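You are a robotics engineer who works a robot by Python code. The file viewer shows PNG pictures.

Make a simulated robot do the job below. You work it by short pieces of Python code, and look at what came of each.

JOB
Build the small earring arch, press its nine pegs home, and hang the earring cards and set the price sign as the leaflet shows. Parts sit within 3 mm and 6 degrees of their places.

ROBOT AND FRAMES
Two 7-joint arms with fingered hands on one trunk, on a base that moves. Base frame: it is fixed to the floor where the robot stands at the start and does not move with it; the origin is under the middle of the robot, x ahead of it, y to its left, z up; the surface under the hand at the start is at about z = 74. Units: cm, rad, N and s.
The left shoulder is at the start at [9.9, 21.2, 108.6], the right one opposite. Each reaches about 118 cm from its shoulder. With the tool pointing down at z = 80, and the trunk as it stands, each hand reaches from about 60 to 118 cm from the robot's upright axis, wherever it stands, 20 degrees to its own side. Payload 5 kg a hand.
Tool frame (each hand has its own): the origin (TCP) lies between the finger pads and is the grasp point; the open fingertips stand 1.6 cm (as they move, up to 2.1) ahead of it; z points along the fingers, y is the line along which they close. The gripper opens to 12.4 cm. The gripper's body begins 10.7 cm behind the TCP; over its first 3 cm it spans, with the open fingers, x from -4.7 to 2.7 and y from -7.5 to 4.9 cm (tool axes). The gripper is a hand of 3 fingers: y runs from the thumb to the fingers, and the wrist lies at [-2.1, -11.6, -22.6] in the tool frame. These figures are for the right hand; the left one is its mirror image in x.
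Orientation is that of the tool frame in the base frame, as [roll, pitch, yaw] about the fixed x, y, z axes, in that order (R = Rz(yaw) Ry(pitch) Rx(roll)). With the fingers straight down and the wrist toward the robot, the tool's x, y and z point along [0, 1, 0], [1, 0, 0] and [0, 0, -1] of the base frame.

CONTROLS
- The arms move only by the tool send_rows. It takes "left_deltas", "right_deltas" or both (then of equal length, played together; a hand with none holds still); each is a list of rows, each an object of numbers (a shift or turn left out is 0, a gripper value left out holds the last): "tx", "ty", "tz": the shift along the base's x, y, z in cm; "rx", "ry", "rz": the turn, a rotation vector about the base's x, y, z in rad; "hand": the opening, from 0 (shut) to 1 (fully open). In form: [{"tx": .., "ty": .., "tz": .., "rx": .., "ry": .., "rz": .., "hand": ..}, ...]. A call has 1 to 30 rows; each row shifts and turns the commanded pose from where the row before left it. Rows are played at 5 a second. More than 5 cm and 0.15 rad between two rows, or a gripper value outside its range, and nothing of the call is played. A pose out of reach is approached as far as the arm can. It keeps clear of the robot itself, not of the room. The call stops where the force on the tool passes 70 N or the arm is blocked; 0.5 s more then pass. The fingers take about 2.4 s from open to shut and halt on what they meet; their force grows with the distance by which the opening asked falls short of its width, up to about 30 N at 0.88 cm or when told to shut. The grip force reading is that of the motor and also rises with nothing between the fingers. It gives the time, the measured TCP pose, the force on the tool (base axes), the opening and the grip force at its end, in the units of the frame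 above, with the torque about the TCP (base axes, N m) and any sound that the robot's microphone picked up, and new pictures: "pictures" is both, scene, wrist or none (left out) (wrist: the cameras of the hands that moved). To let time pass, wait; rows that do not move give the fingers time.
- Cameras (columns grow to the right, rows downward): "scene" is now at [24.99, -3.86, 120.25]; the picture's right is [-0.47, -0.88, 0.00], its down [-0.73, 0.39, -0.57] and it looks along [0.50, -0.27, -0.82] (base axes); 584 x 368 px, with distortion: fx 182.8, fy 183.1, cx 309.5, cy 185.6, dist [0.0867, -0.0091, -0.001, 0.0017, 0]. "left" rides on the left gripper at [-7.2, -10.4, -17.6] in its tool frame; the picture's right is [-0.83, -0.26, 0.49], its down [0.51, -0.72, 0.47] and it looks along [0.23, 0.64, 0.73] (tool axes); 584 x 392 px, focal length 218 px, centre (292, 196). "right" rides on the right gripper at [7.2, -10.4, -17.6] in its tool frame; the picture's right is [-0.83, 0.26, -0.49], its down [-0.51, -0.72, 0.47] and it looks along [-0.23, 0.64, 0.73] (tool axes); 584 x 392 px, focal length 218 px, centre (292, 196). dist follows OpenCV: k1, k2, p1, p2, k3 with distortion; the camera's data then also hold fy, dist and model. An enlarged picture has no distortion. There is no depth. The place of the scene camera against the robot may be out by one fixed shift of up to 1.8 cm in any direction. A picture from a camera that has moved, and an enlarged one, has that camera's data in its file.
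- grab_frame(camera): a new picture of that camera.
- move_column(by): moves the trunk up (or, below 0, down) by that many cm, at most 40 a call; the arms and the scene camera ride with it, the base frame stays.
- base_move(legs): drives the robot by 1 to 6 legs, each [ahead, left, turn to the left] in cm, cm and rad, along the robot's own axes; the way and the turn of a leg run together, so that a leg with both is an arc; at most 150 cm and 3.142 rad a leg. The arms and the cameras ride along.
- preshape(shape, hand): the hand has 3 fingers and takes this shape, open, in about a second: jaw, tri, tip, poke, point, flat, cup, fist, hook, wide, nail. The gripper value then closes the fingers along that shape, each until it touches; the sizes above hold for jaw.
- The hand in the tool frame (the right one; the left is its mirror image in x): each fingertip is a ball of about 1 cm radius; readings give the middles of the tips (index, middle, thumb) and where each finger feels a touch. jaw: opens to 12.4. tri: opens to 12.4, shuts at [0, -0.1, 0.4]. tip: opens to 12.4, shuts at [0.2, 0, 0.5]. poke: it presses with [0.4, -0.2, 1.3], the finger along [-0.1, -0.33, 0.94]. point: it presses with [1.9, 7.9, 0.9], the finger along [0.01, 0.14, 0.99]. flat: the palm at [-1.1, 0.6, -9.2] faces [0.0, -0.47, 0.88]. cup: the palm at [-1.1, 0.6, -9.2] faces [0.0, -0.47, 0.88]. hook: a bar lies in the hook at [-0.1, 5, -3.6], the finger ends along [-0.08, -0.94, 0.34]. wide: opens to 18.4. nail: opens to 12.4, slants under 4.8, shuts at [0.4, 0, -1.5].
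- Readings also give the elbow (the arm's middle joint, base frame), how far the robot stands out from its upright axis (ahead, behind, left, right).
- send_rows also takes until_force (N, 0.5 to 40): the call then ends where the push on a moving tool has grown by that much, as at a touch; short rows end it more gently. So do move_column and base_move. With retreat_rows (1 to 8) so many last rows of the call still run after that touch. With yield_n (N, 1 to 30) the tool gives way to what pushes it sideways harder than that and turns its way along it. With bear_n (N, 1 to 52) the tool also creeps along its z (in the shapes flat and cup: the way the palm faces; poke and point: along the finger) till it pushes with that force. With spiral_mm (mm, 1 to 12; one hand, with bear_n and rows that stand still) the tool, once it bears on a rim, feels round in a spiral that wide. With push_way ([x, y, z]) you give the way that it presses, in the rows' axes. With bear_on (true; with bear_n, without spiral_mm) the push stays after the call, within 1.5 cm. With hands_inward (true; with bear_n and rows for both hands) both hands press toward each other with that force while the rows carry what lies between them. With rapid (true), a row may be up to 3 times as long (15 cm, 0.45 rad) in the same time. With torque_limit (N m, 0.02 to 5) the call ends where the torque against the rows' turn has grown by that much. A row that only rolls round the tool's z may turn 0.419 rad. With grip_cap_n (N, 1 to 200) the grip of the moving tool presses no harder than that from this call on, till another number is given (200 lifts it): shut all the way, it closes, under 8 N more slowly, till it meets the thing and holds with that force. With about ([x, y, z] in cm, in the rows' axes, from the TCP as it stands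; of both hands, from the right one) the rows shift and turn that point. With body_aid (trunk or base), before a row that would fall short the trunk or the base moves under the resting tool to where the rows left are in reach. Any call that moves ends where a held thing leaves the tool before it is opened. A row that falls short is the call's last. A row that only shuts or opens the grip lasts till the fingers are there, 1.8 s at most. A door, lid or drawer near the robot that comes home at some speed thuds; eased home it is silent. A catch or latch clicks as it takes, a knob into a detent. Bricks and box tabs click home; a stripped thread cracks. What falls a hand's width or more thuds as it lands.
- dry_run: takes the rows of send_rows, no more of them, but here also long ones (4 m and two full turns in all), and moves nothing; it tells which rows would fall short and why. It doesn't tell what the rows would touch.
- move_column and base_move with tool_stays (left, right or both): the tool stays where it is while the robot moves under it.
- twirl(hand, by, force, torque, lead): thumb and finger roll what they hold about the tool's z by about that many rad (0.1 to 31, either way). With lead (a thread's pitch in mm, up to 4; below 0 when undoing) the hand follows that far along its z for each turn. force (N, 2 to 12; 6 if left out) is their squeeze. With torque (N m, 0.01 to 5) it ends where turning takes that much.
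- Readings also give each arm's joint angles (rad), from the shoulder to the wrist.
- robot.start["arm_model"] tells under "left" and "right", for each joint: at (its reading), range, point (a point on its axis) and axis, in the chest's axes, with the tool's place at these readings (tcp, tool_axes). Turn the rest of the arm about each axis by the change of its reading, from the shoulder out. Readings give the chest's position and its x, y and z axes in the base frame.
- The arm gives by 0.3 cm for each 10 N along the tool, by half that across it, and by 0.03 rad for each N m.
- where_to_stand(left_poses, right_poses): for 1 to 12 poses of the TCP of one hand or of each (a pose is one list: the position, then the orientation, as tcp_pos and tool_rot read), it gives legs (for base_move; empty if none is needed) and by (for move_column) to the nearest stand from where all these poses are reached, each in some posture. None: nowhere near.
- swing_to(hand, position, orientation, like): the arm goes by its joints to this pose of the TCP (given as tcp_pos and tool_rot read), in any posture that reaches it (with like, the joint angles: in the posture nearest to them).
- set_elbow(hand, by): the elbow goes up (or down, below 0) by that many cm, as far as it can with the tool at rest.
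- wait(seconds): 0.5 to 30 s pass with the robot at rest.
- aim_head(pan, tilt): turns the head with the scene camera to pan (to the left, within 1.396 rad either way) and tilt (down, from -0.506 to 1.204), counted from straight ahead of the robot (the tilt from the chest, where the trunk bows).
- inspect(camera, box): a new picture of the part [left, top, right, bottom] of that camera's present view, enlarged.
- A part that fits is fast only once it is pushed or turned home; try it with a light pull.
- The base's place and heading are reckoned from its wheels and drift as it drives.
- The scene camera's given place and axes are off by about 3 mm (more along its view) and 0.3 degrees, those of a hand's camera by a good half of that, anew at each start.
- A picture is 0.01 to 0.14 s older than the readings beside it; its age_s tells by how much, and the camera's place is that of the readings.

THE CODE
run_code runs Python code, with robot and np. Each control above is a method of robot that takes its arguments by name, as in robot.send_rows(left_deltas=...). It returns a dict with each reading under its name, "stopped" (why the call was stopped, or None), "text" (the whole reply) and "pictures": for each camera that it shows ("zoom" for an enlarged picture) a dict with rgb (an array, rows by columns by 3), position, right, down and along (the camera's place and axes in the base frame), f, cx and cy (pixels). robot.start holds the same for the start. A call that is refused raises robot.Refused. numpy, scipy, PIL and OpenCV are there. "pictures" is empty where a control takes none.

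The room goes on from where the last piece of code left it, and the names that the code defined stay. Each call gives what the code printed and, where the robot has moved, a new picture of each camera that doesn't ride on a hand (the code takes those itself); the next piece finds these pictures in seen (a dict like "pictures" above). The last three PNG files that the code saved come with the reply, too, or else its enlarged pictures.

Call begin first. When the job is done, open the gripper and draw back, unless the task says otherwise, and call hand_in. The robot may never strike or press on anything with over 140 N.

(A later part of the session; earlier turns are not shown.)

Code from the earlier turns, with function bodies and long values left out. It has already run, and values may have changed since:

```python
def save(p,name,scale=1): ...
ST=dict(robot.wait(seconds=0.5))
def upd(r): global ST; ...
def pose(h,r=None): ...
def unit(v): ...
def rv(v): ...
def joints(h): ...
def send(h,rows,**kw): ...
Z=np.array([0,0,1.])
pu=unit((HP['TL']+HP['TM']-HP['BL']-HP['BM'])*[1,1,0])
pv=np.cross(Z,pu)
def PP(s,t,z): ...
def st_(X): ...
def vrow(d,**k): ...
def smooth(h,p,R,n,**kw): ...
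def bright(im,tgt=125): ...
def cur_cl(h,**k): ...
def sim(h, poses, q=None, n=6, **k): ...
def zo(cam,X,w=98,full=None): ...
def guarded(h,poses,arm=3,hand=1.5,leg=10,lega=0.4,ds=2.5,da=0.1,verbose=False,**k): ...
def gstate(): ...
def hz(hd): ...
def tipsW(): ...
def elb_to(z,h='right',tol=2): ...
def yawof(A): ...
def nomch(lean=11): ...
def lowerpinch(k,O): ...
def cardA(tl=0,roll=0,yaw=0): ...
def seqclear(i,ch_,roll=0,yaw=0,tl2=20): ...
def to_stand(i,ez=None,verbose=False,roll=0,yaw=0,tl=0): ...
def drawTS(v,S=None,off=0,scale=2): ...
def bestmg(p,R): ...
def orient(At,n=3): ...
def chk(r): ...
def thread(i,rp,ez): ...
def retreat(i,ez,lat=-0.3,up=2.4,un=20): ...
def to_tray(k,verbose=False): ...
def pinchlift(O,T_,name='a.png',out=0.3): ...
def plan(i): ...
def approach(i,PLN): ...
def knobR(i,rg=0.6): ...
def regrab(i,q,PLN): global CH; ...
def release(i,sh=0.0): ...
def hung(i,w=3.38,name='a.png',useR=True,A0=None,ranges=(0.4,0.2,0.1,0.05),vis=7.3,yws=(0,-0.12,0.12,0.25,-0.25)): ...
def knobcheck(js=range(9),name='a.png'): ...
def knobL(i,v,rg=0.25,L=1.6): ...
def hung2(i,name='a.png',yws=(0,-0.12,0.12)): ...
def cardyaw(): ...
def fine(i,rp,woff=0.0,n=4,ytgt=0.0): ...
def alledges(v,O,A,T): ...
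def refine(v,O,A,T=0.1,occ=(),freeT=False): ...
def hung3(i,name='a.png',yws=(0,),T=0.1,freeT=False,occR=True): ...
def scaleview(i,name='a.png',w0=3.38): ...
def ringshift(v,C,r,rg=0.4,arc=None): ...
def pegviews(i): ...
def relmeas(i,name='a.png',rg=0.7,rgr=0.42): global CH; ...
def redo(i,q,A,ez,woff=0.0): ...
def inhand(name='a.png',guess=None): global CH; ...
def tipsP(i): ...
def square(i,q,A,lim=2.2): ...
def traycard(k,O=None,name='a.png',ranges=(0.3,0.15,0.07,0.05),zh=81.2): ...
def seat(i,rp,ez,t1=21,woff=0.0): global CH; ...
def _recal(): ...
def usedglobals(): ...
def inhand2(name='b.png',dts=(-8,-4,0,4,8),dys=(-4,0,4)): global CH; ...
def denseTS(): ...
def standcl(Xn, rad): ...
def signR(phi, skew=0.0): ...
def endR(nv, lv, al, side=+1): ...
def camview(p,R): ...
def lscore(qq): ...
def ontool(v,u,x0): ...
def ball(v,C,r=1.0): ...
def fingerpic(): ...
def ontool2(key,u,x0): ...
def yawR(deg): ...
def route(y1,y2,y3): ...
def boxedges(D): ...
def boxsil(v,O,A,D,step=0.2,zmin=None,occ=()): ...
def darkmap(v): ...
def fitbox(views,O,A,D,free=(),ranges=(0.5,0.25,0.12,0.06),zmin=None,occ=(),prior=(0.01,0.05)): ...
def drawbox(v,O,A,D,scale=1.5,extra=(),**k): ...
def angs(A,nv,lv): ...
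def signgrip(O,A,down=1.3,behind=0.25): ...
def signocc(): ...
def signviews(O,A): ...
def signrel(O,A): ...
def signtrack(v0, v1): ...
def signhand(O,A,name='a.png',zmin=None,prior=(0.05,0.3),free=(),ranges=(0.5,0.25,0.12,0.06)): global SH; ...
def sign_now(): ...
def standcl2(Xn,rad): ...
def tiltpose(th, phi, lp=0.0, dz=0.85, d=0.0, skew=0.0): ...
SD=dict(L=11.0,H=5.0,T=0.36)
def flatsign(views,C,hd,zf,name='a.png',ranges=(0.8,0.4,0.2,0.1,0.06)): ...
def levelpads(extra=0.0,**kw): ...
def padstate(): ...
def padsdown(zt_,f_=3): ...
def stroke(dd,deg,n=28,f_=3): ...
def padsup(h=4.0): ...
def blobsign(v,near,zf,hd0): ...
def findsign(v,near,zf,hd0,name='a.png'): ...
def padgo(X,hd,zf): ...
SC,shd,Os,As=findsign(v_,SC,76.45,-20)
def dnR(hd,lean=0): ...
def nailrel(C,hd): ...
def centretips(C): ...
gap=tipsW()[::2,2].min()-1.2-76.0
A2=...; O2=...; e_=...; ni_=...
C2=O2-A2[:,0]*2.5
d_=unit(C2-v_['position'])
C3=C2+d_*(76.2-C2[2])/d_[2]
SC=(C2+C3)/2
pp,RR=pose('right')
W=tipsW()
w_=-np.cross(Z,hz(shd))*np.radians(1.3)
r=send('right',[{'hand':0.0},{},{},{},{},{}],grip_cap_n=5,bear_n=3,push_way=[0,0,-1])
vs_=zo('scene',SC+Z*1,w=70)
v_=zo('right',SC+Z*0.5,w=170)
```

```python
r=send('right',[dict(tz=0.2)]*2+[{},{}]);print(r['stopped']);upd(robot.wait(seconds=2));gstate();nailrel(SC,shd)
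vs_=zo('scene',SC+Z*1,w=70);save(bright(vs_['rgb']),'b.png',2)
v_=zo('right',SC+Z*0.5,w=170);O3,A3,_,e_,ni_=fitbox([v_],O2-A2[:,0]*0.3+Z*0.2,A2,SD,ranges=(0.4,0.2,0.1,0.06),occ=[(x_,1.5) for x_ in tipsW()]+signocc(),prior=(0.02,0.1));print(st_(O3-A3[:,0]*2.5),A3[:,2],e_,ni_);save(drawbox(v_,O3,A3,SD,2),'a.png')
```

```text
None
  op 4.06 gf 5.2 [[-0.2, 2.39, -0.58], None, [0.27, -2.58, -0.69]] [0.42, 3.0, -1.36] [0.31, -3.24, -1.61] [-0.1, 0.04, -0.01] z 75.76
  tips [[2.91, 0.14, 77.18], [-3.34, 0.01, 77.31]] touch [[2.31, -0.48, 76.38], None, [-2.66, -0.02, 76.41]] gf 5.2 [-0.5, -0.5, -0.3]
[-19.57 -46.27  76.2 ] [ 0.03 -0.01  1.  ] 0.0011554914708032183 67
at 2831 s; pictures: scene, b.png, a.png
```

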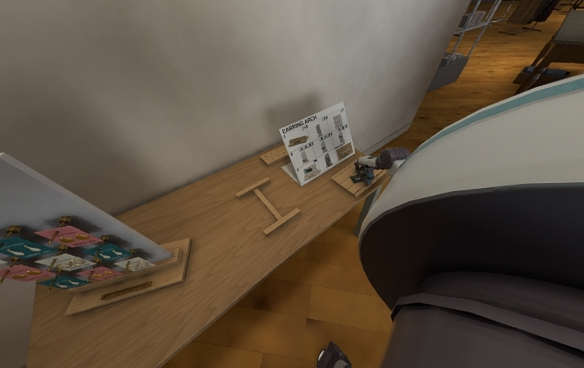

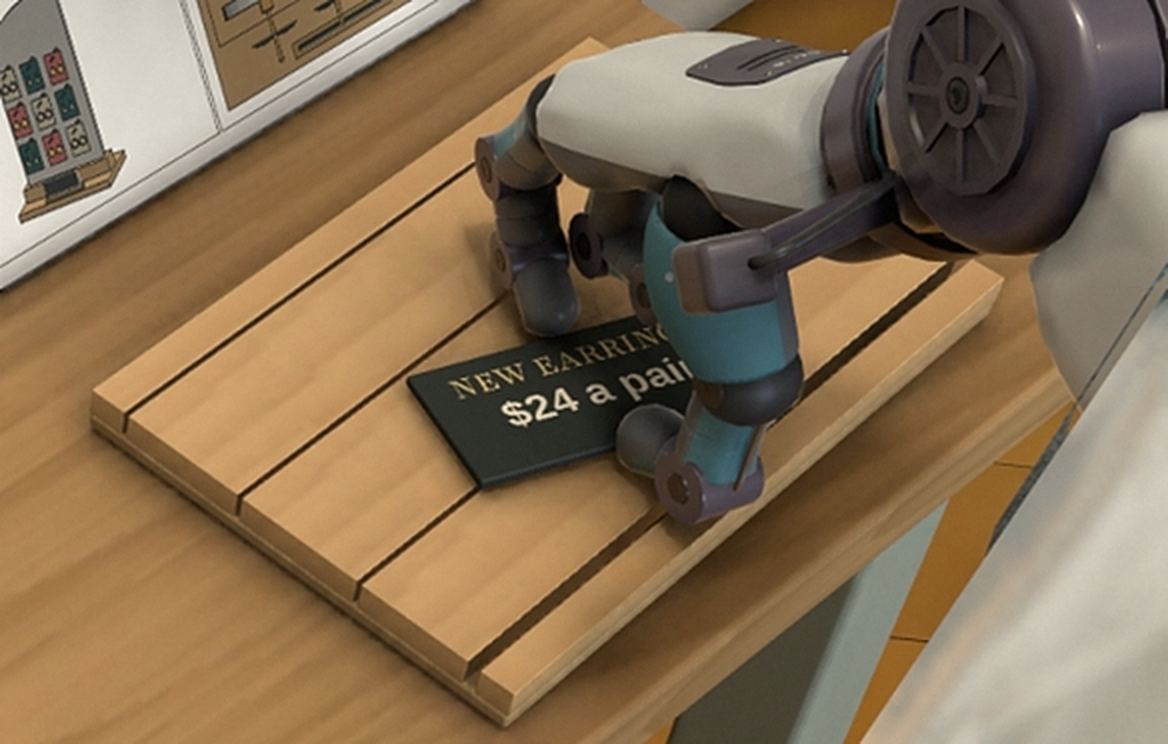

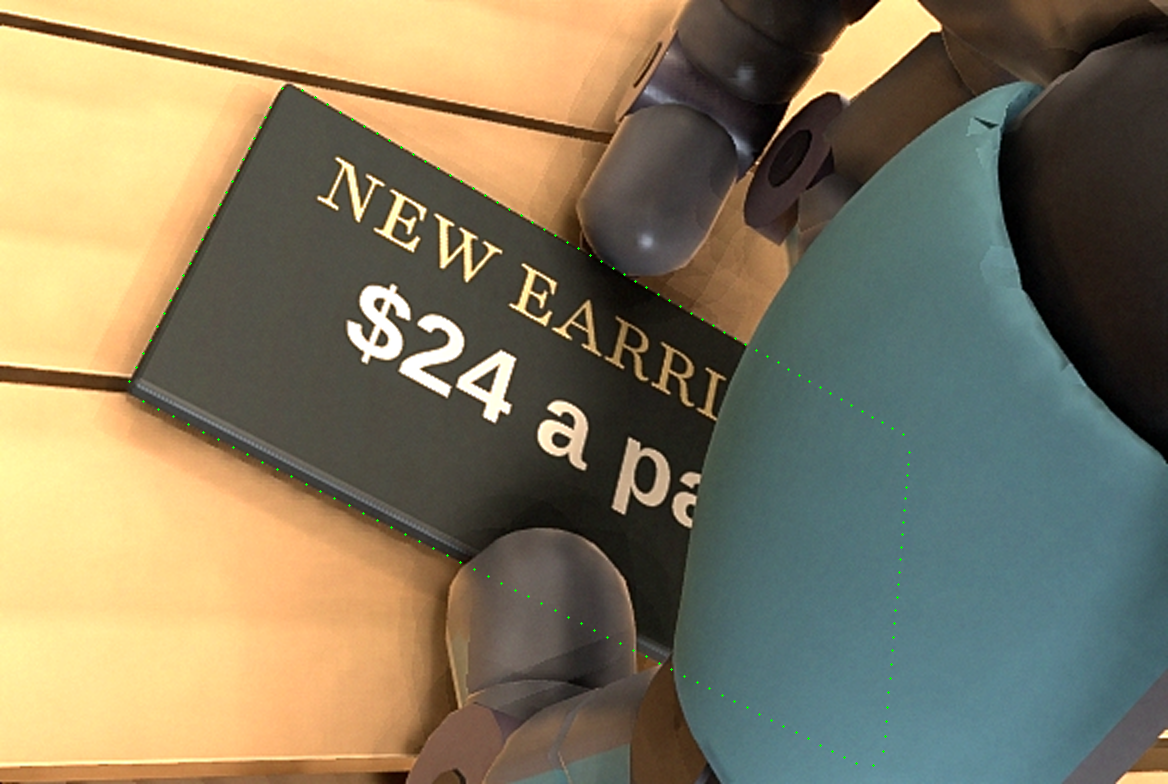

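```python
def held():
    t_=ST.get('right_touch');return bool(t_ and t_[0] and t_[2])
r=send('right',[dict(tz=0.25)]*3+[{}]);gstate()
pp,RR=pose('right');tgt=PP(-18,-25,pp[2]);R1=rv(Z*np.radians(-80))@RR
print(sim('right',[(tgt,R1)],pegs=False))
if held():
    r=smooth('right',tgt,R1,22);print(r['stopped']);gstate()
    if held():
        r=send('right',[dict(tz=-0.45)]*4+[{}]);gstate()
print(joints('right'),st_(pose('right')[0]))
vs_=zo('scene',PP(-18,-27,76),w=90);save(bright(vs_['rgb']),'b.png',1.6)
v_=zo('right',tgt-Z*1,w=200);save(bright(v_['rgb']),'a.png',1.6)
```

```text
op 4.06 gf 5.1 [[-0.22, 2.4, -0.64], None, [0.31, -2.62, -0.69]] [0.42, 3.0, -1.36] [0.31, -3.24, -1.61] None z 76.57
{'arm': 10.7, 'hand': 2.8, 'mg': 0.24, 'err': 0.0, 'q': array([ 0.4 , -0.16,  0.67,  1.98, -0.82, -1.67,  1.08])}
None
  op 4.06 gf 4.8 [[-0.18, 2.39, -0.63], None, [0.27, -2.54, -0.73]] [0.42, 3.0, -1.36] [0.31, -3.24, -1.61] None z 76.46
  op 4.04 gf 5.3 [[-0.19, 2.44, -0.6], None, [0.33, -2.55, -0.68]] [0.42, 3.0, -1.36] [0.31, -3.24, -1.61] None z 74.66
[ 0.22  0.13  0.41  1.94 -0.54 -1.87  1.4 ] [-17.93 -25.02  74.66]
at 2837 s; pictures: scene, b.png, a.png
```

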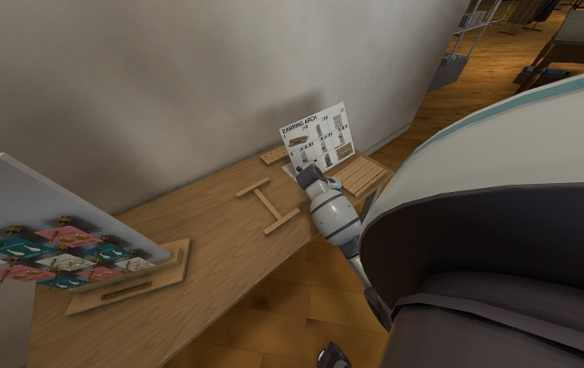

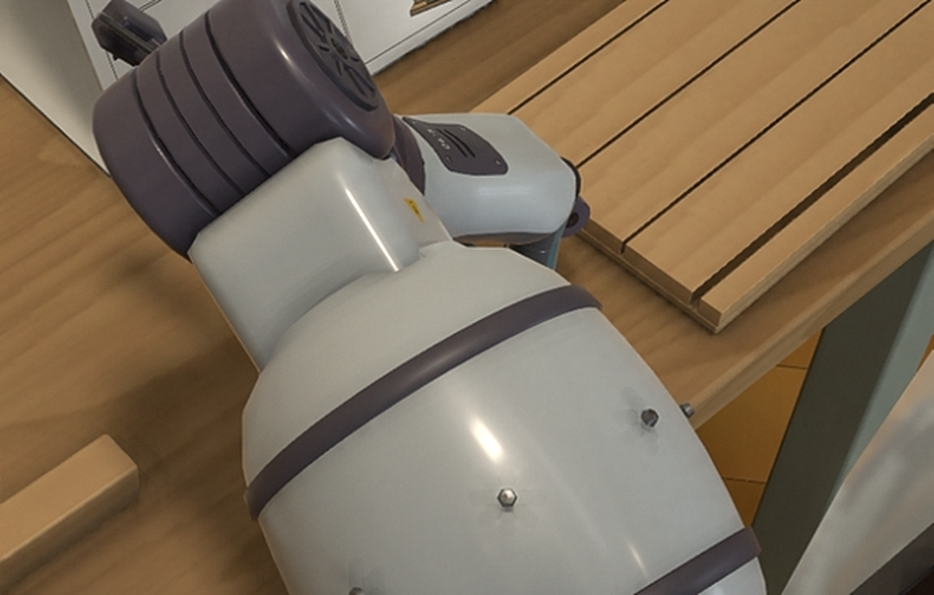

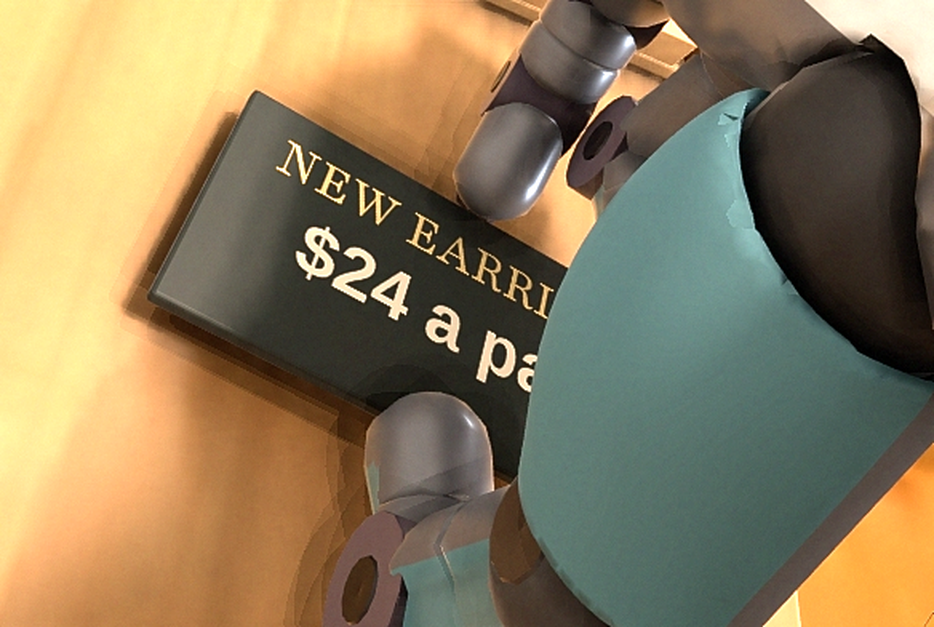

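```python
r=send('right',[dict(tz=-0.15)]*10,until_force=1.2);gstate()
send('right',[{'hand':0.42},{},{}]);gstate()
pp,RR=pose('right');C_=tipsW()[::2].mean(0)*[1,1,0]
send('right',[dict(tz=0.4)]*3+[dict(tz=1.6)]*4+[{}])
pp,RR=pose('right');shd=shd-80
for k_ in (1,2,3):
    guarded('right',[(pp+Z*3,rv(Z*np.radians(60*k_))@RR)],arm=4,hand=2,leg=12,lega=0.35);print(joints('right'),cur_cl('right'))
    if k_==1: elb_to(104,tol=3)
upd(robot.wait(seconds=0.5))
v_=zo('right',C_+Z*74.5,w=200);save(bright(v_['rgb']),'b.png',1.6);SC,shd,Os,As=findsign(v_,C_,74.6,shd)
```

```text
STOP: stopped in row 9 (right hand): the force on the tool changed by as much as was asked; the commanded pose now lies on the row's line, as far along as the tool got
  op 4.04 gf 5.1 [[-0.09, 2.41, -0.55], None, [0.2, -2.52, -0.76]] [0.42, 3.0, -1.36] [0.31, -3.24, -1.61] None z 73.66
  op 5.2 gf 0.0 [[0.73, 3.17, -0.04], None, [-0.46, -3.07, -0.06]] [0.38, 3.58, -1.15] [0.13, -3.68, -1.36] [0.17, -0.67, 3.46] z 73.94
[-0.08  0.39  0.48  2.24  0.1  -1.5   0.72] (21.6, 12.0)
elbow [-25.31, -53.54, 102.79] [-0.27  0.76  0.35  2.24  0.23 -1.43  1.16]
[-0.82  1.12  0.66  2.08  1.04 -0.57  0.15] (24.6, 12.8)
[-0.61  1.31  0.49  1.78  2.02 -0.97 -1.43] (23.5, 12.8)
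blob [2.59, -18.69, -24.86, 4.93, 8.6, -100.41]
sign centre [-18.67 -24.7   74.02] heading -100.3 normal [ 0. -0.  1.] 0.002 91
at 2857 s; pictures: scene, b.png, a.png
```

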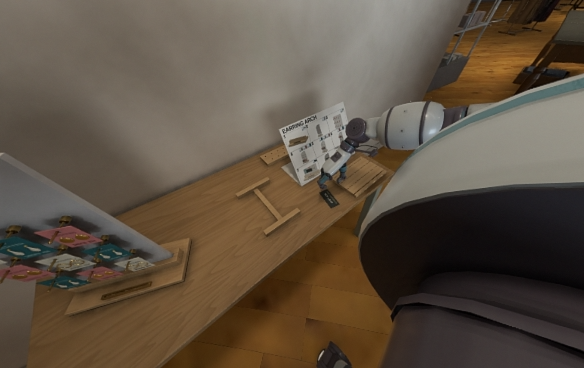

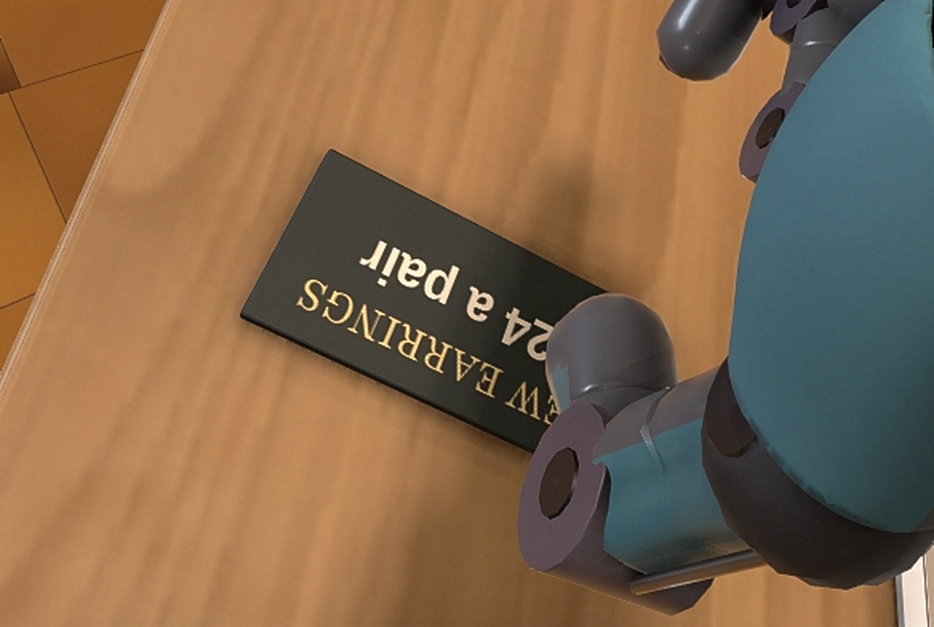

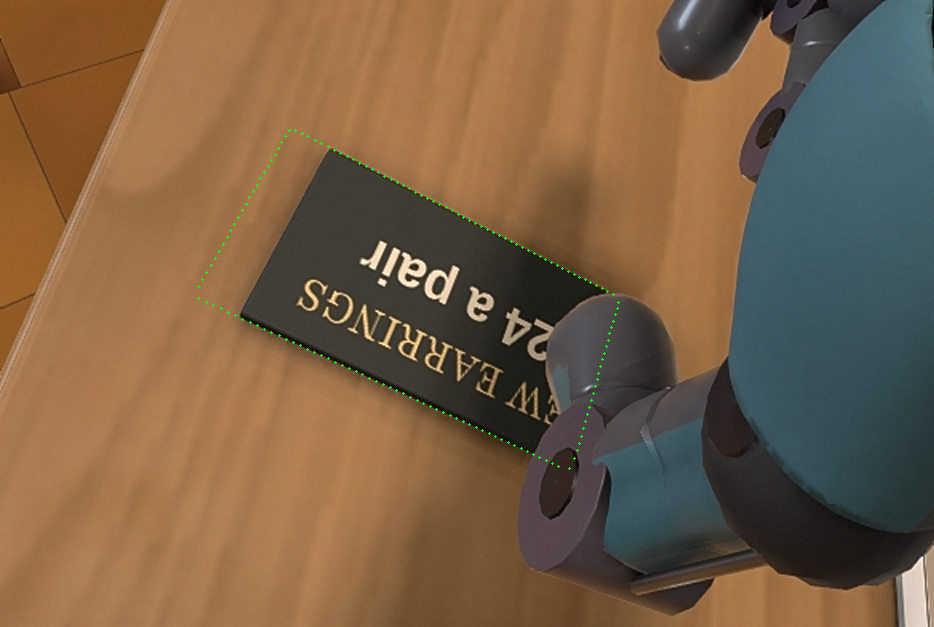

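```python
def refit(O,A,zf,name=None,w=200):
    C=O-A[:,0]*2.5;v=zo('right',C,w=w);O2,A2,_,e_,ni_=fitbox([v],O,A,SD,ranges=(0.4,0.2,0.1,0.06),occ=[(x_,1.5) for x_ in tipsW()]+signocc(),prior=(0.02,1.0));C2=O2-A2[:,0]*2.5
    hd=float(np.degrees(np.arctan2(A2[:,0]@pv,A2[:,0]@pu)));print('centre',st_(C2).round(2),'hd %.1f'%hd,round(e_,4),ni_)
    if name: save(drawbox(v,O2,A2,SD,2),name)
    return C2,hd,O2,A2,v
SC,shd,Os,As,_=refit(Os+As[:,1]*1.1,As,74.3)
send('right',[{'hand':0.41},{}])
Rg=dnR(shd+180)@rv(np.array([np.radians(-1.5),0,0]));print((Rg@[0,-3.5,0])[2])
Rg=dnR(shd+180)@rv(np.array([np.radians(1.5),0,0])) if (Rg@[0,-3.5,0])[2]>0 else Rg
guarded('right',[(SC*[1,1,0]+Z*78,Rg)],arm=4,hand=1.0,leg=12,lega=0.35);upd(robot.wait(seconds=0.4))
gap=tipsW()[::2,2].min()-1.1-74.1;send('right',[dict(tz=-(gap-1.2)/3)]*3+[{}]);upd(robot.wait(seconds=0.5))
SC,shd,Os,As,_=refit(Os,As,74.3);centretips(SC);nailrel(SC,shd)
r=send('right',[dict(tz=-0.2)]*11,until_force=1.5);r=send('right',[{},{},{}],bear_n=3,push_way=[0,0,-1]);nailrel(SC,shd)
SC,shd,Os,As,_=refit(Os,As,74.3,'a.png',w=170)
```

```text
centre [-17.36 -24.64  73.2 ] hd -100.1 0.0046 113
-0.09161931907755604
Traceback (most recent call last):
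  File "code479", line 10, in <module>
    guarded('right',[(SC*[1,1,0]+Z*78,Rg)],arm=4,hand=1.0,leg=12,lega=0.35);upd(robot.wait(seconds=0.4))
                                                                                ~~~~~~~~~~^^^^^^^^^^^^^
Refused: 0.4 is not a number from 0.5 to 30
at 2859 s; pictures: scene, 9047_zoom.png
```

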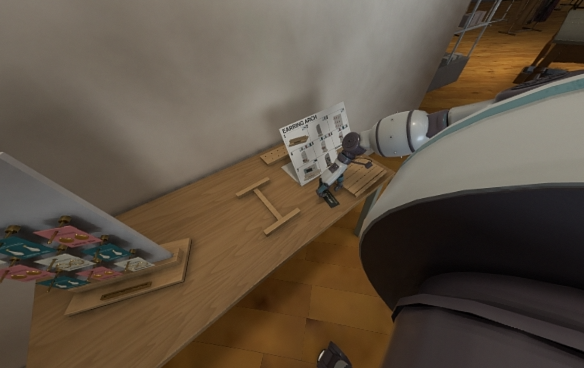

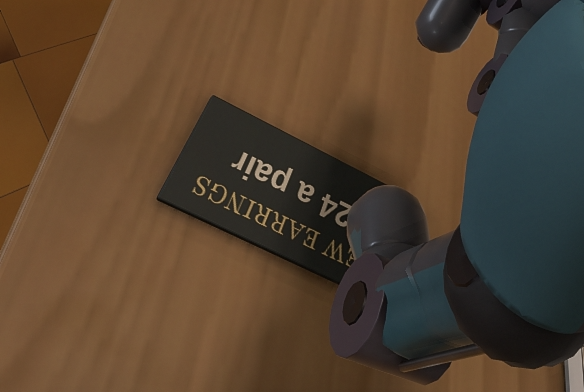

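```python
def refit(O,A,zf,name=None,w=200,ranges=(0.6,0.3,0.15,0.06)):
    hd=np.degrees(np.arctan2(A[:,0]@pv,A[:,0]@pu));u_=hz(hd);A=np.column_stack([u_,np.cross(Z,u_),Z]);O=O*[1,1,0]+Z*zf
    C=O-A[:,0]*2.5;v=zo('right',C,w=w);O2,A2,_,e_,ni_=fitbox([v],O,A,SD,ranges=ranges,occ=[(x_,1.5) for x_ in tipsW()]+signocc(),prior=(np.array([0.01,0.01,0.4]),np.array([3,3,0.1])));C2=O2-A2[:,0]*2.5
    hd=float(np.degrees(np.arctan2(A2[:,0]@pv,A2[:,0]@pu)));print('centre',st_(C2).round(2),'hd %.1f'%hd,round(e_,4),ni_)
    if name: save(drawbox(v,O2,A2,SD,2),name)
    return C2,hd,O2,A2,v
upd(robot.wait(seconds=0.5))
Os=PP(-17.6,-24.9,74.3)+As[:,0]*2.5
SC,shd,Os,As,_=refit(Os,As,74.3,'b.png')
gap=tipsW()[::2,2].min()-1.1-74.1;send('right',[dict(tz=-(gap-1.2)/3)]*3+[{}]);upd(robot.wait(seconds=0.5))
SC,shd,Os,As,_=refit(Os,As,74.3);centretips(SC);nailrel(SC,shd)
SC,shd,Os,As,_=refit(Os,As,74.3,'a.png',w=170)
```

```text
centre [-17.66 -25.14  74.22] hd -100.5 0.0006 90
centre [-17.55 -25.13  74.24] hd -100.5 0.0007 81
  tips [[-3.66, -0.12, 76.45], [3.46, -0.04, 76.41]] touch [] gf 0.1 [0.3, 0.4, 0.3]
centre [-17.73 -25.18  74.22] hd -100.6 0.0008 83
at 2862 s; pictures: scene, b.png, a.png
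```

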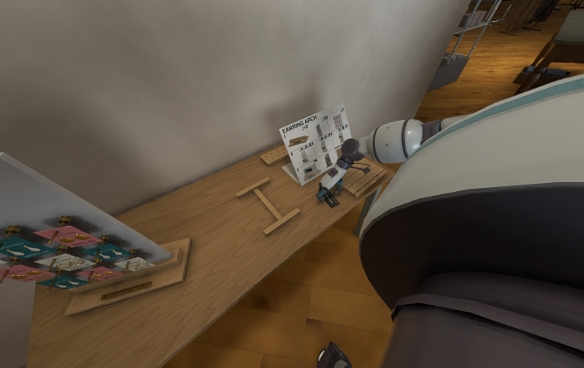

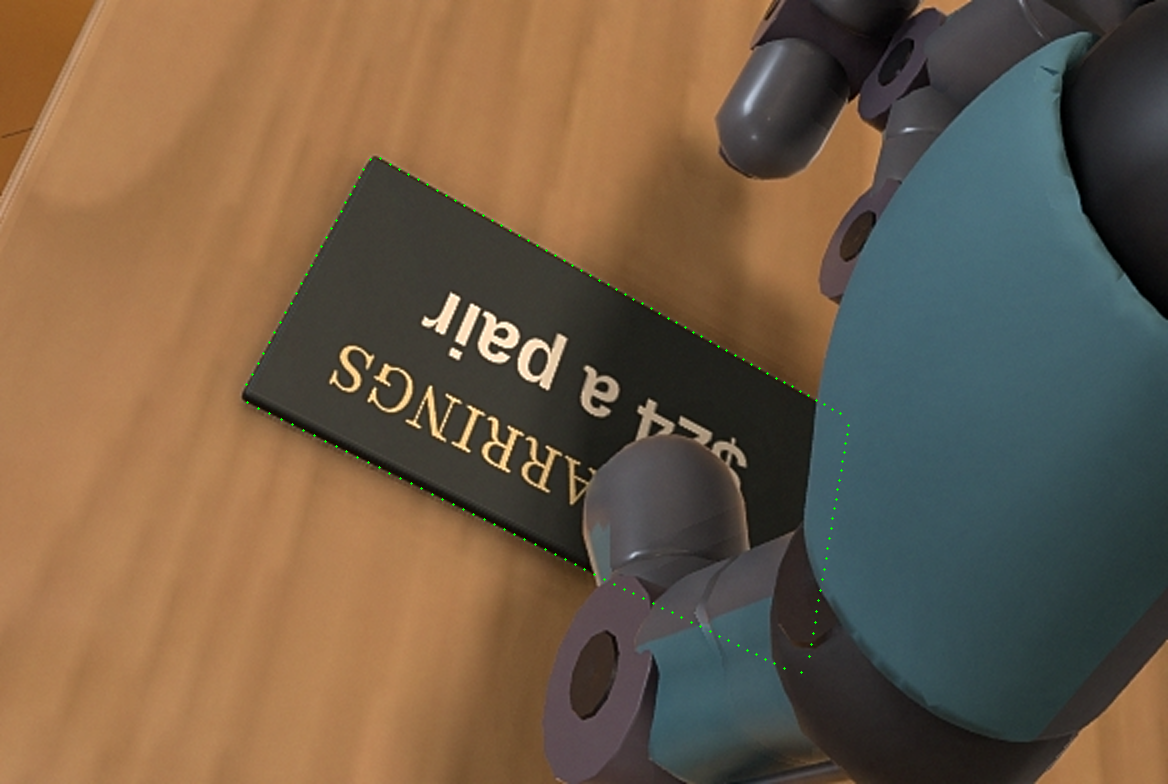

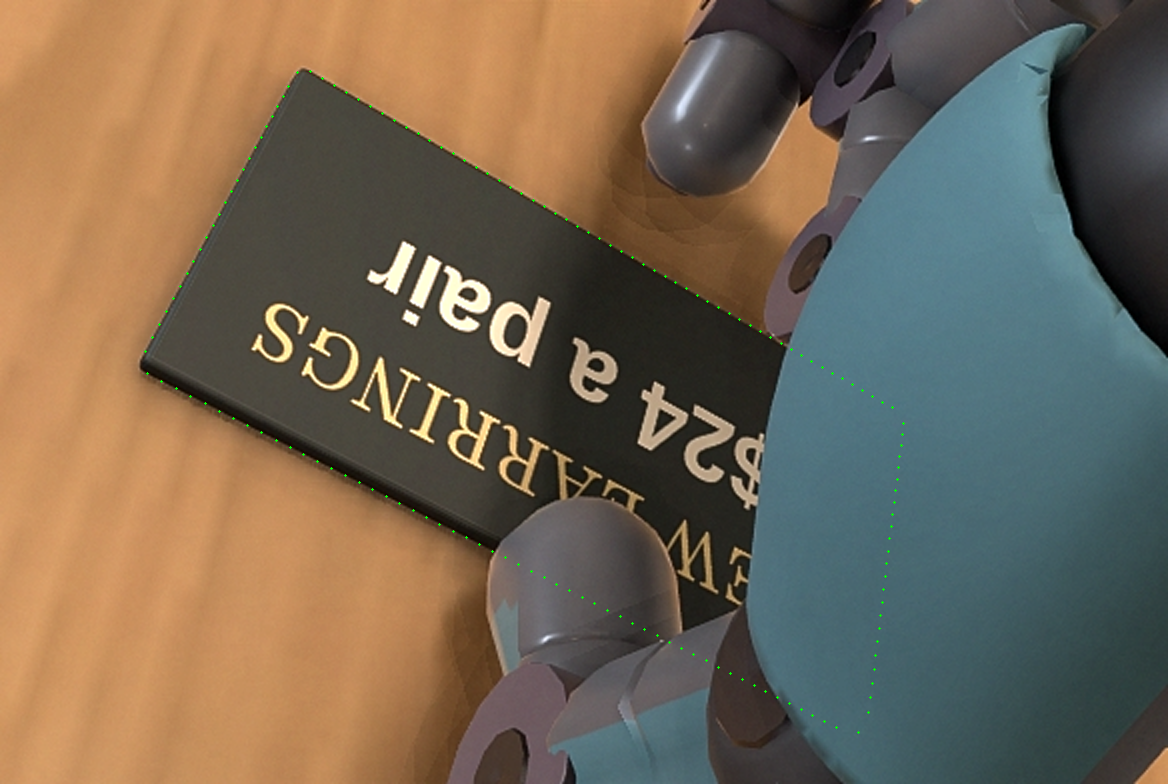

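```python
r=send('right',[dict(tz=-0.2)]*11,until_force=1.5);r=send('right',[{},{},{}],bear_n=3,push_way=[0,0,-1]);nailrel(SC,shd)
r=send('right',[{'hand':0.0},{},{},{},{},{}],grip_cap_n=5,bear_n=3,push_way=[0,0,-1]);gstate();nailrel(SC,shd)
r=send('right',[dict(tz=0.2)]*3+[{},{}]);gstate()
if held():
    pp,RR=pose('right');tgt=PP(-22.5,-24,pp[2]);R1=rv(Z*np.radians(-180-shd))@RR;print(sim('right',[(tgt,R1)],pegs=False))
    oh=(RR.T@(Os+Z*0.35-pp),RR.T@As)
    r=smooth('right',tgt,R1,20);print(r['stopped']);upd(robot.wait(seconds=0.5));gstate();print(joints('right'))
    pp,RR=pose('right');Os,As=pp+RR@oh[0],RR@oh[1]
    SC,shd,Os,As,v_=refit(Os,As,Os[2],'a.png',w=260)
```

```text
STOP: stopped in row 8 (right hand): the force on the tool changed by as much as was asked; the commanded pose now lies on the row's line, as far along as the tool got
  tips [[-3.74, -0.0, 75.18], [3.34, 0.21, 75.2]] touch [[-3.46, -0.46, 73.96], None, [2.59, 0.56, 74.1]] gf 0.0 [-0.1, 0.0, 3.2]
  op 4.15 gf 5.0 [[-0.16, 2.41, -0.66], None, [-0.18, -2.6, -0.55]] [0.34, 2.95, -1.48] [0.37, -3.33, -1.61] [0.17, -0.87, 3.37] z 73.68
  tips [[-3.28, -0.05, 75.25], [3.0, -0.01, 75.19]] touch [[-2.78, 0.45, 74.41], None, [2.23, 0.53, 74.15]] gf 5.0 [0.6, -0.2, 3.1]
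  op 4.1 gf 5.3 [[-0.24, 2.52, -0.47], None, [-0.2, -2.51, -0.56]] [0.41, 3.12, -1.41] [0.37, -3.33, -1.61] [-0.17, 0.5, 0.24] z 74.11
{'arm': 14.2, 'hand': 2.8, 'mg': 0.03, 'err': 0.0, 'q': array([-0.53,  0.77,  0.38,  2.08,  0.52, -0.74,  0.48])}
STOP: stopped in row 11 (right hand): the held thing left the tool; the commanded pose is now the measured one
stopped in row 11 (right hand): the held thing left the tool; the commanded pose is now the measured one
  op 1.22 gf 0.1 None [0.71, 1.17, -1.38] [0.3, -1.96, -1.53] [-0.39, 0.13, 0.08] z 74.12
[-0.91  1.39  0.42  1.85  1.98 -0.25 -0.95]
centre [-19.67 -24.29  74.51] hd -131.1 0.0004 65
at 2872 s; pictures: scene, a.png
```

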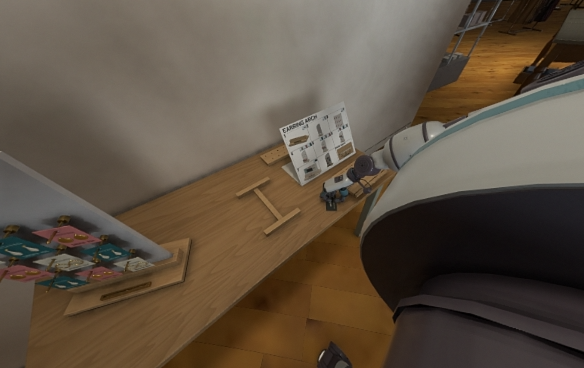

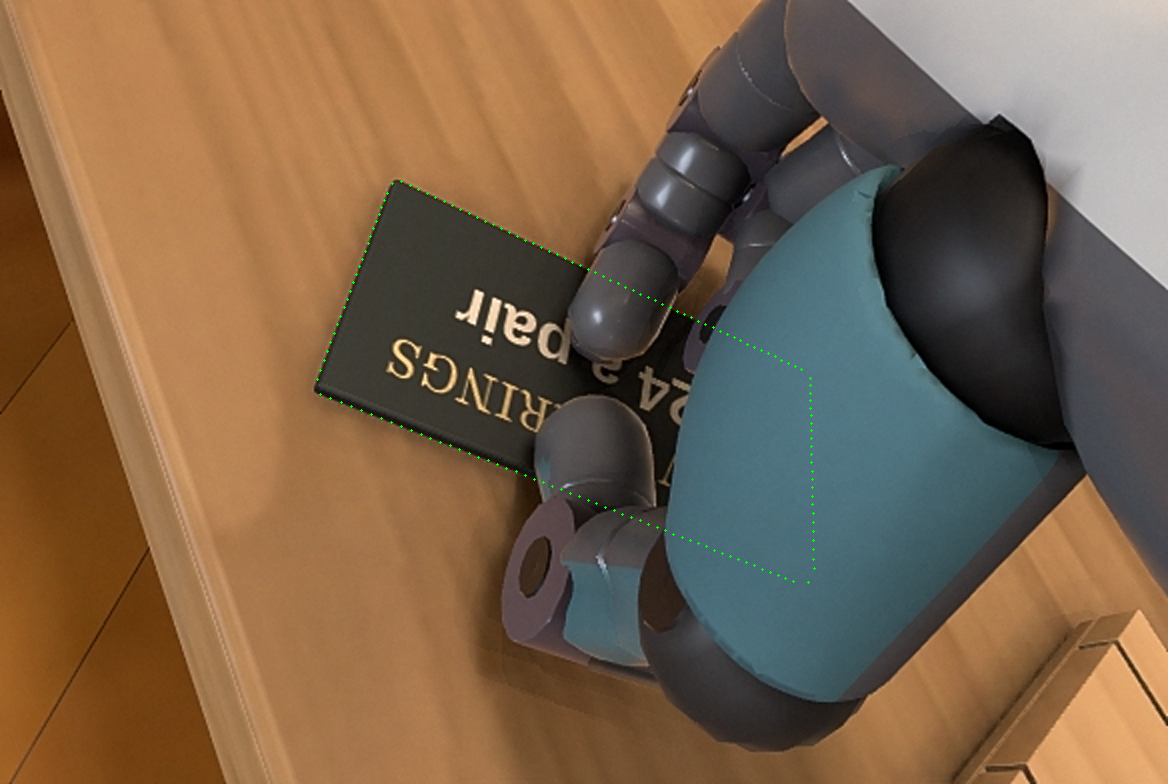

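```python
send('right',[dict(tz=0.6,hand=0.2),dict(tz=0.6),{'hand':0.41},{},{}]);upd(robot.wait(seconds=0.5))
def nailgrab(pitch=0.0):
    global SC,shd,Os,As
    SC,shd,Os,As,_=refit(Os,As,74.25);pp,RR=pose('right');Rg=dnR(shd+180)@rv(np.array([np.radians(pitch),0,0]))
    smooth('right',SC*[1,1,0]+Z*75.2-Rg@np.array([0.25,0,0]),Rg,5);upd(robot.wait(seconds=0.5));SC,shd,Os,As,_=refit(Os,As,74.25);centretips(SC);nailrel(SC,shd)
    r=send('right',[dict(tz=-0.2)]*12,until_force=1.5);r=send('right',[{},{},{}],bear_n=3,push_way=[0,0,-1]);nailrel(SC,shd)
    r=send('right',[{'hand':0.0},{},{},{},{},{}],grip_cap_n=5,bear_n=2.5,push_way=[0,0,-1]);gstate();nailrel(SC,shd)
nailgrab(-0.5)
SC,shd,Os,As,v_=refit(Os,As,74.25,'a.png',w=260)
```

```text
centre [-19.59 -24.13  74.18] hd -130.8 0.003 86
centre [-19.38 -24.22  74.18] hd -130.7 0.0009 77
  tips [[-3.55, 0.25, 76.28], [3.57, 0.15, 76.4]] touch [] gf 0.0 [-0.3, 0.4, 0.0]
STOP: stopped in row 8 (right hand): the force on the tool changed by as much as was asked; the commanded pose now lies on the row's line, as far along as the tool got
  tips [[-3.65, 0.2, 75.09], [3.48, 0.1, 75.2]] touch [[-3.3, -0.24, 73.98], None, [2.68, 0.65, 73.97]] gf 0.0 [0.5, -0.5, 2.7]
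  op 3.99 gf 4.8 [[0.68, 2.4, -0.47], None, [-0.15, -2.52, -0.52]] [0.36, 2.89, -1.53] [0.31, -3.23, -1.53] [-0.22, -0.72, 2.91] z 73.84
  tips [[-3.04, 0.11, 75.42], [3.08, 0.13, 75.31]] touch [[-2.57, -0.21, 74.35], None, [2.36, 0.59, 74.32]] gf 4.8 [-1.1, -2.3, 6.3]
centre [-19.36 -24.14  74.16] hd -130.0 0.0019 71
at 2882 s; pictures: scene, a.png
```

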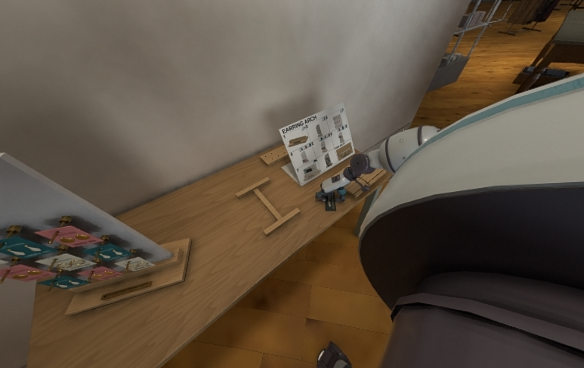

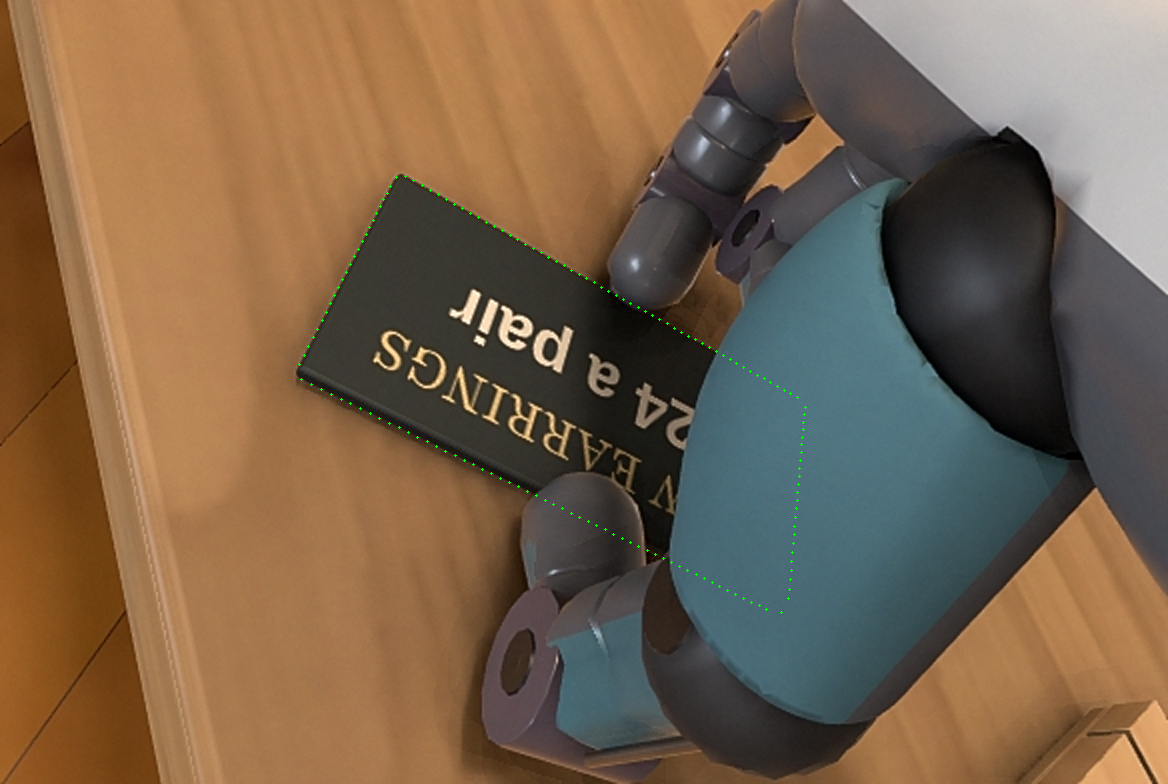

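```python
pp,RR=pose('right');oh=(RR.T@(Os-pp),RR.T@As);n=22;dd=(PP(-22.8,-24,0)-SC)*[1,1,0];ab=(SC-pp)*[1,1,0]
r=send('right',[vrow(dd/n,rz=np.radians(-180-shd)/n)]*n+[{},{}],about=ab.tolist(),bear_n=2.0,push_way=[0,0,-1]);gstate();print(joints('right'))
pp,RR=pose('right');Os,As=pp+RR@oh[0],RR@oh[1]
SC,shd,Os,As,v_=refit(Os,As,74.25,'a.png',w=260);nailrel(SC,shd)
vs_=zo('scene',SC,w=70);save(bright(vs_['rgb']),'b.png',2)
```

```text
STOP: stopped in row 5 (right hand): the held thing left the tool; the commanded pose is now the measured one
  op 2.8 gf 5.1 [[0.98, 1.47, -0.63], None, None] [0.53, 2.16, -1.54] [0.34, -2.48, -1.67] None z 73.88
[-0.86  1.4   0.35  1.85  1.81 -0.21 -0.77]
centre [-19.55 -24.11  74.17] hd -130.7 0.0002 67
  tips [[-1.98, 0.02, 75.45], [2.65, -0.41, 75.51]] touch [[-1.37, -0.51, 74.53], None, None] gf 5.1 [0.5, 0.4, 0.6]
at 2884 s; pictures: scene, a.png, b.png
```

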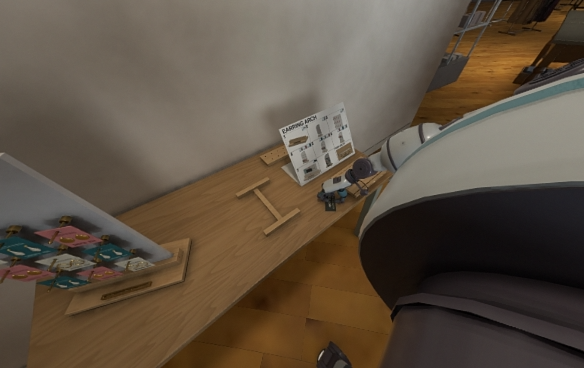

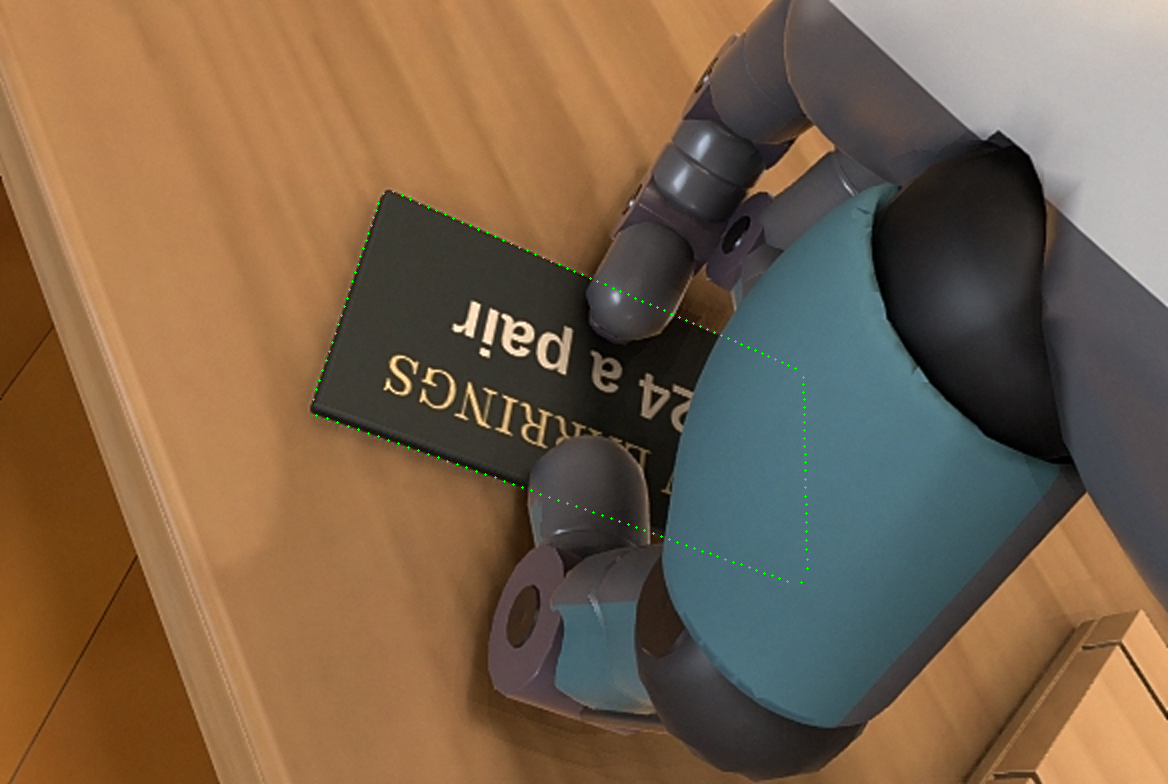

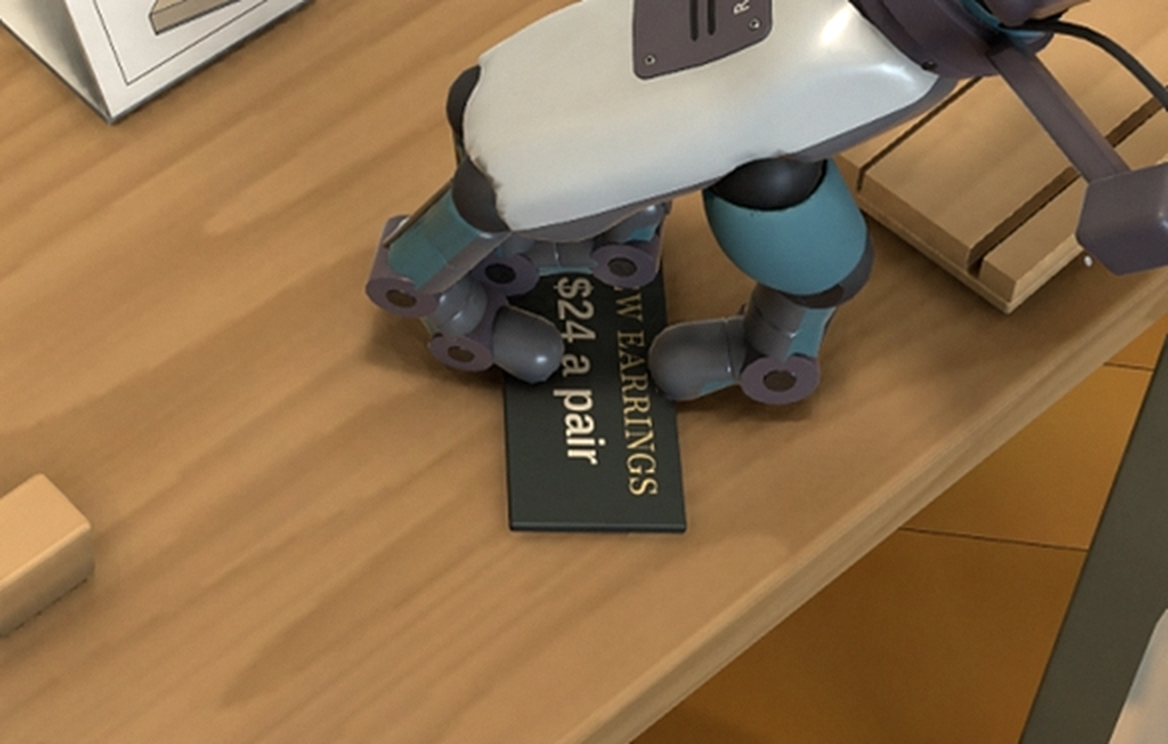

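```python
send('right',[dict(tz=0.6),dict(tz=0.6),{'hand':0.41},{},{}],grip_cap_n=200);upd(robot.wait(seconds=0.5))
elb_to(ST['right_elbow'][2]-12,tol=2)
def cagedown(pitch=-0.5):
    global SC,shd,Os,As
    SC,shd,Os,As,_=refit(Os,As,74.25);pp,RR=pose('right');Rg=dnR(shd+180)@rv(np.array([np.radians(pitch),0,0]))
    smooth('right',SC*[1,1,0]+Z*75.2-Rg@np.array([0.25,0,0]),Rg,5);upd(robot.wait(seconds=0.5));SC,shd,Os,As,_=refit(Os,As,74.25);centretips(SC);nailrel(SC,shd)
    r=send('right',[dict(tz=-0.2)]*12,until_force=1.5);r=send('right',[{},{},{}],bear_n=4,push_way=[0,0,-1]);nailrel(SC,shd)
cagedown()
r=send('right',[{'hand':0.365},{},{},{}],bear_n=4,push_way=[0,0,-1]);gstate();nailrel(SC,shd)
pp,RR=pose('right');n=16;ab=(SC-pp)*[1,1,0]
r=send('right',[vrow(-pu*1.0/n,rz=np.radians(-45)/n)]*n+[{},{}],about=ab.tolist(),bear_n=4,push_way=[0,0,-1]);gstate();print(joints('right'))
v_=zo('right',SC,w=260);save(bright(v_['rgb']),'a.png',1.6)
vs_=zo('scene',SC,w=70);save(bright(vs_['rgb']),'b.png',2)
```

```text
STOP: stopped in row 2 (right hand): the held thing left the tool; the commanded pose is now the measured one
elbow [-23.27, -62.19, 115.42] [-0.52  1.07  0.31  1.85  1.49 -0.58 -0.69]
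centre [-19.64 -24.11  74.17] hd -130.7 0.0003 72
centre [-19.54 -23.95  74.17] hd -130.5 0.0014 76
  tips [[-0.68, -0.26, 76.66], [0.59, 0.31, 76.82]] touch [] gf 30.5 [0.8, -0.9, -0.1]
STOP: stopped in row 9 (right hand): the force on the tool changed by as much as was asked; the commanded pose now lies on the row's line, as far along as the tool got
  tips [[-0.53, -0.32, 75.23], [0.72, 0.18, 75.53]] touch [] gf 30.2 [-0.7, -0.2, 4.1]
  op 4.57 gf 0.0 [[0.73, 2.7, -0.53], None, None] [0.31, 3.22, -1.5] [0.33, -3.3, -1.68] [0.08, 0.11, 1.06] z 73.53
  tips [[-3.38, 0.11, 75.05], [3.14, 0.05, 75.19]] touch [[-2.87, -0.32, 74.08], None, None] gf 0.0 [1.1, 0.4, 3.0]
  op 4.49 gf 0.1 [[0.75, 2.7, -0.49], None, [1.01, -2.65, -0.75]] [0.31, 3.22, -1.5] [0.33, -3.3, -1.68] [0.16, 0.5, 3.28] z 73.64
[-0.4   0.69  0.4   2.02  0.66 -0.81  0.2 ]
at 2899 s; pictures: scene, a.png, b.png
```

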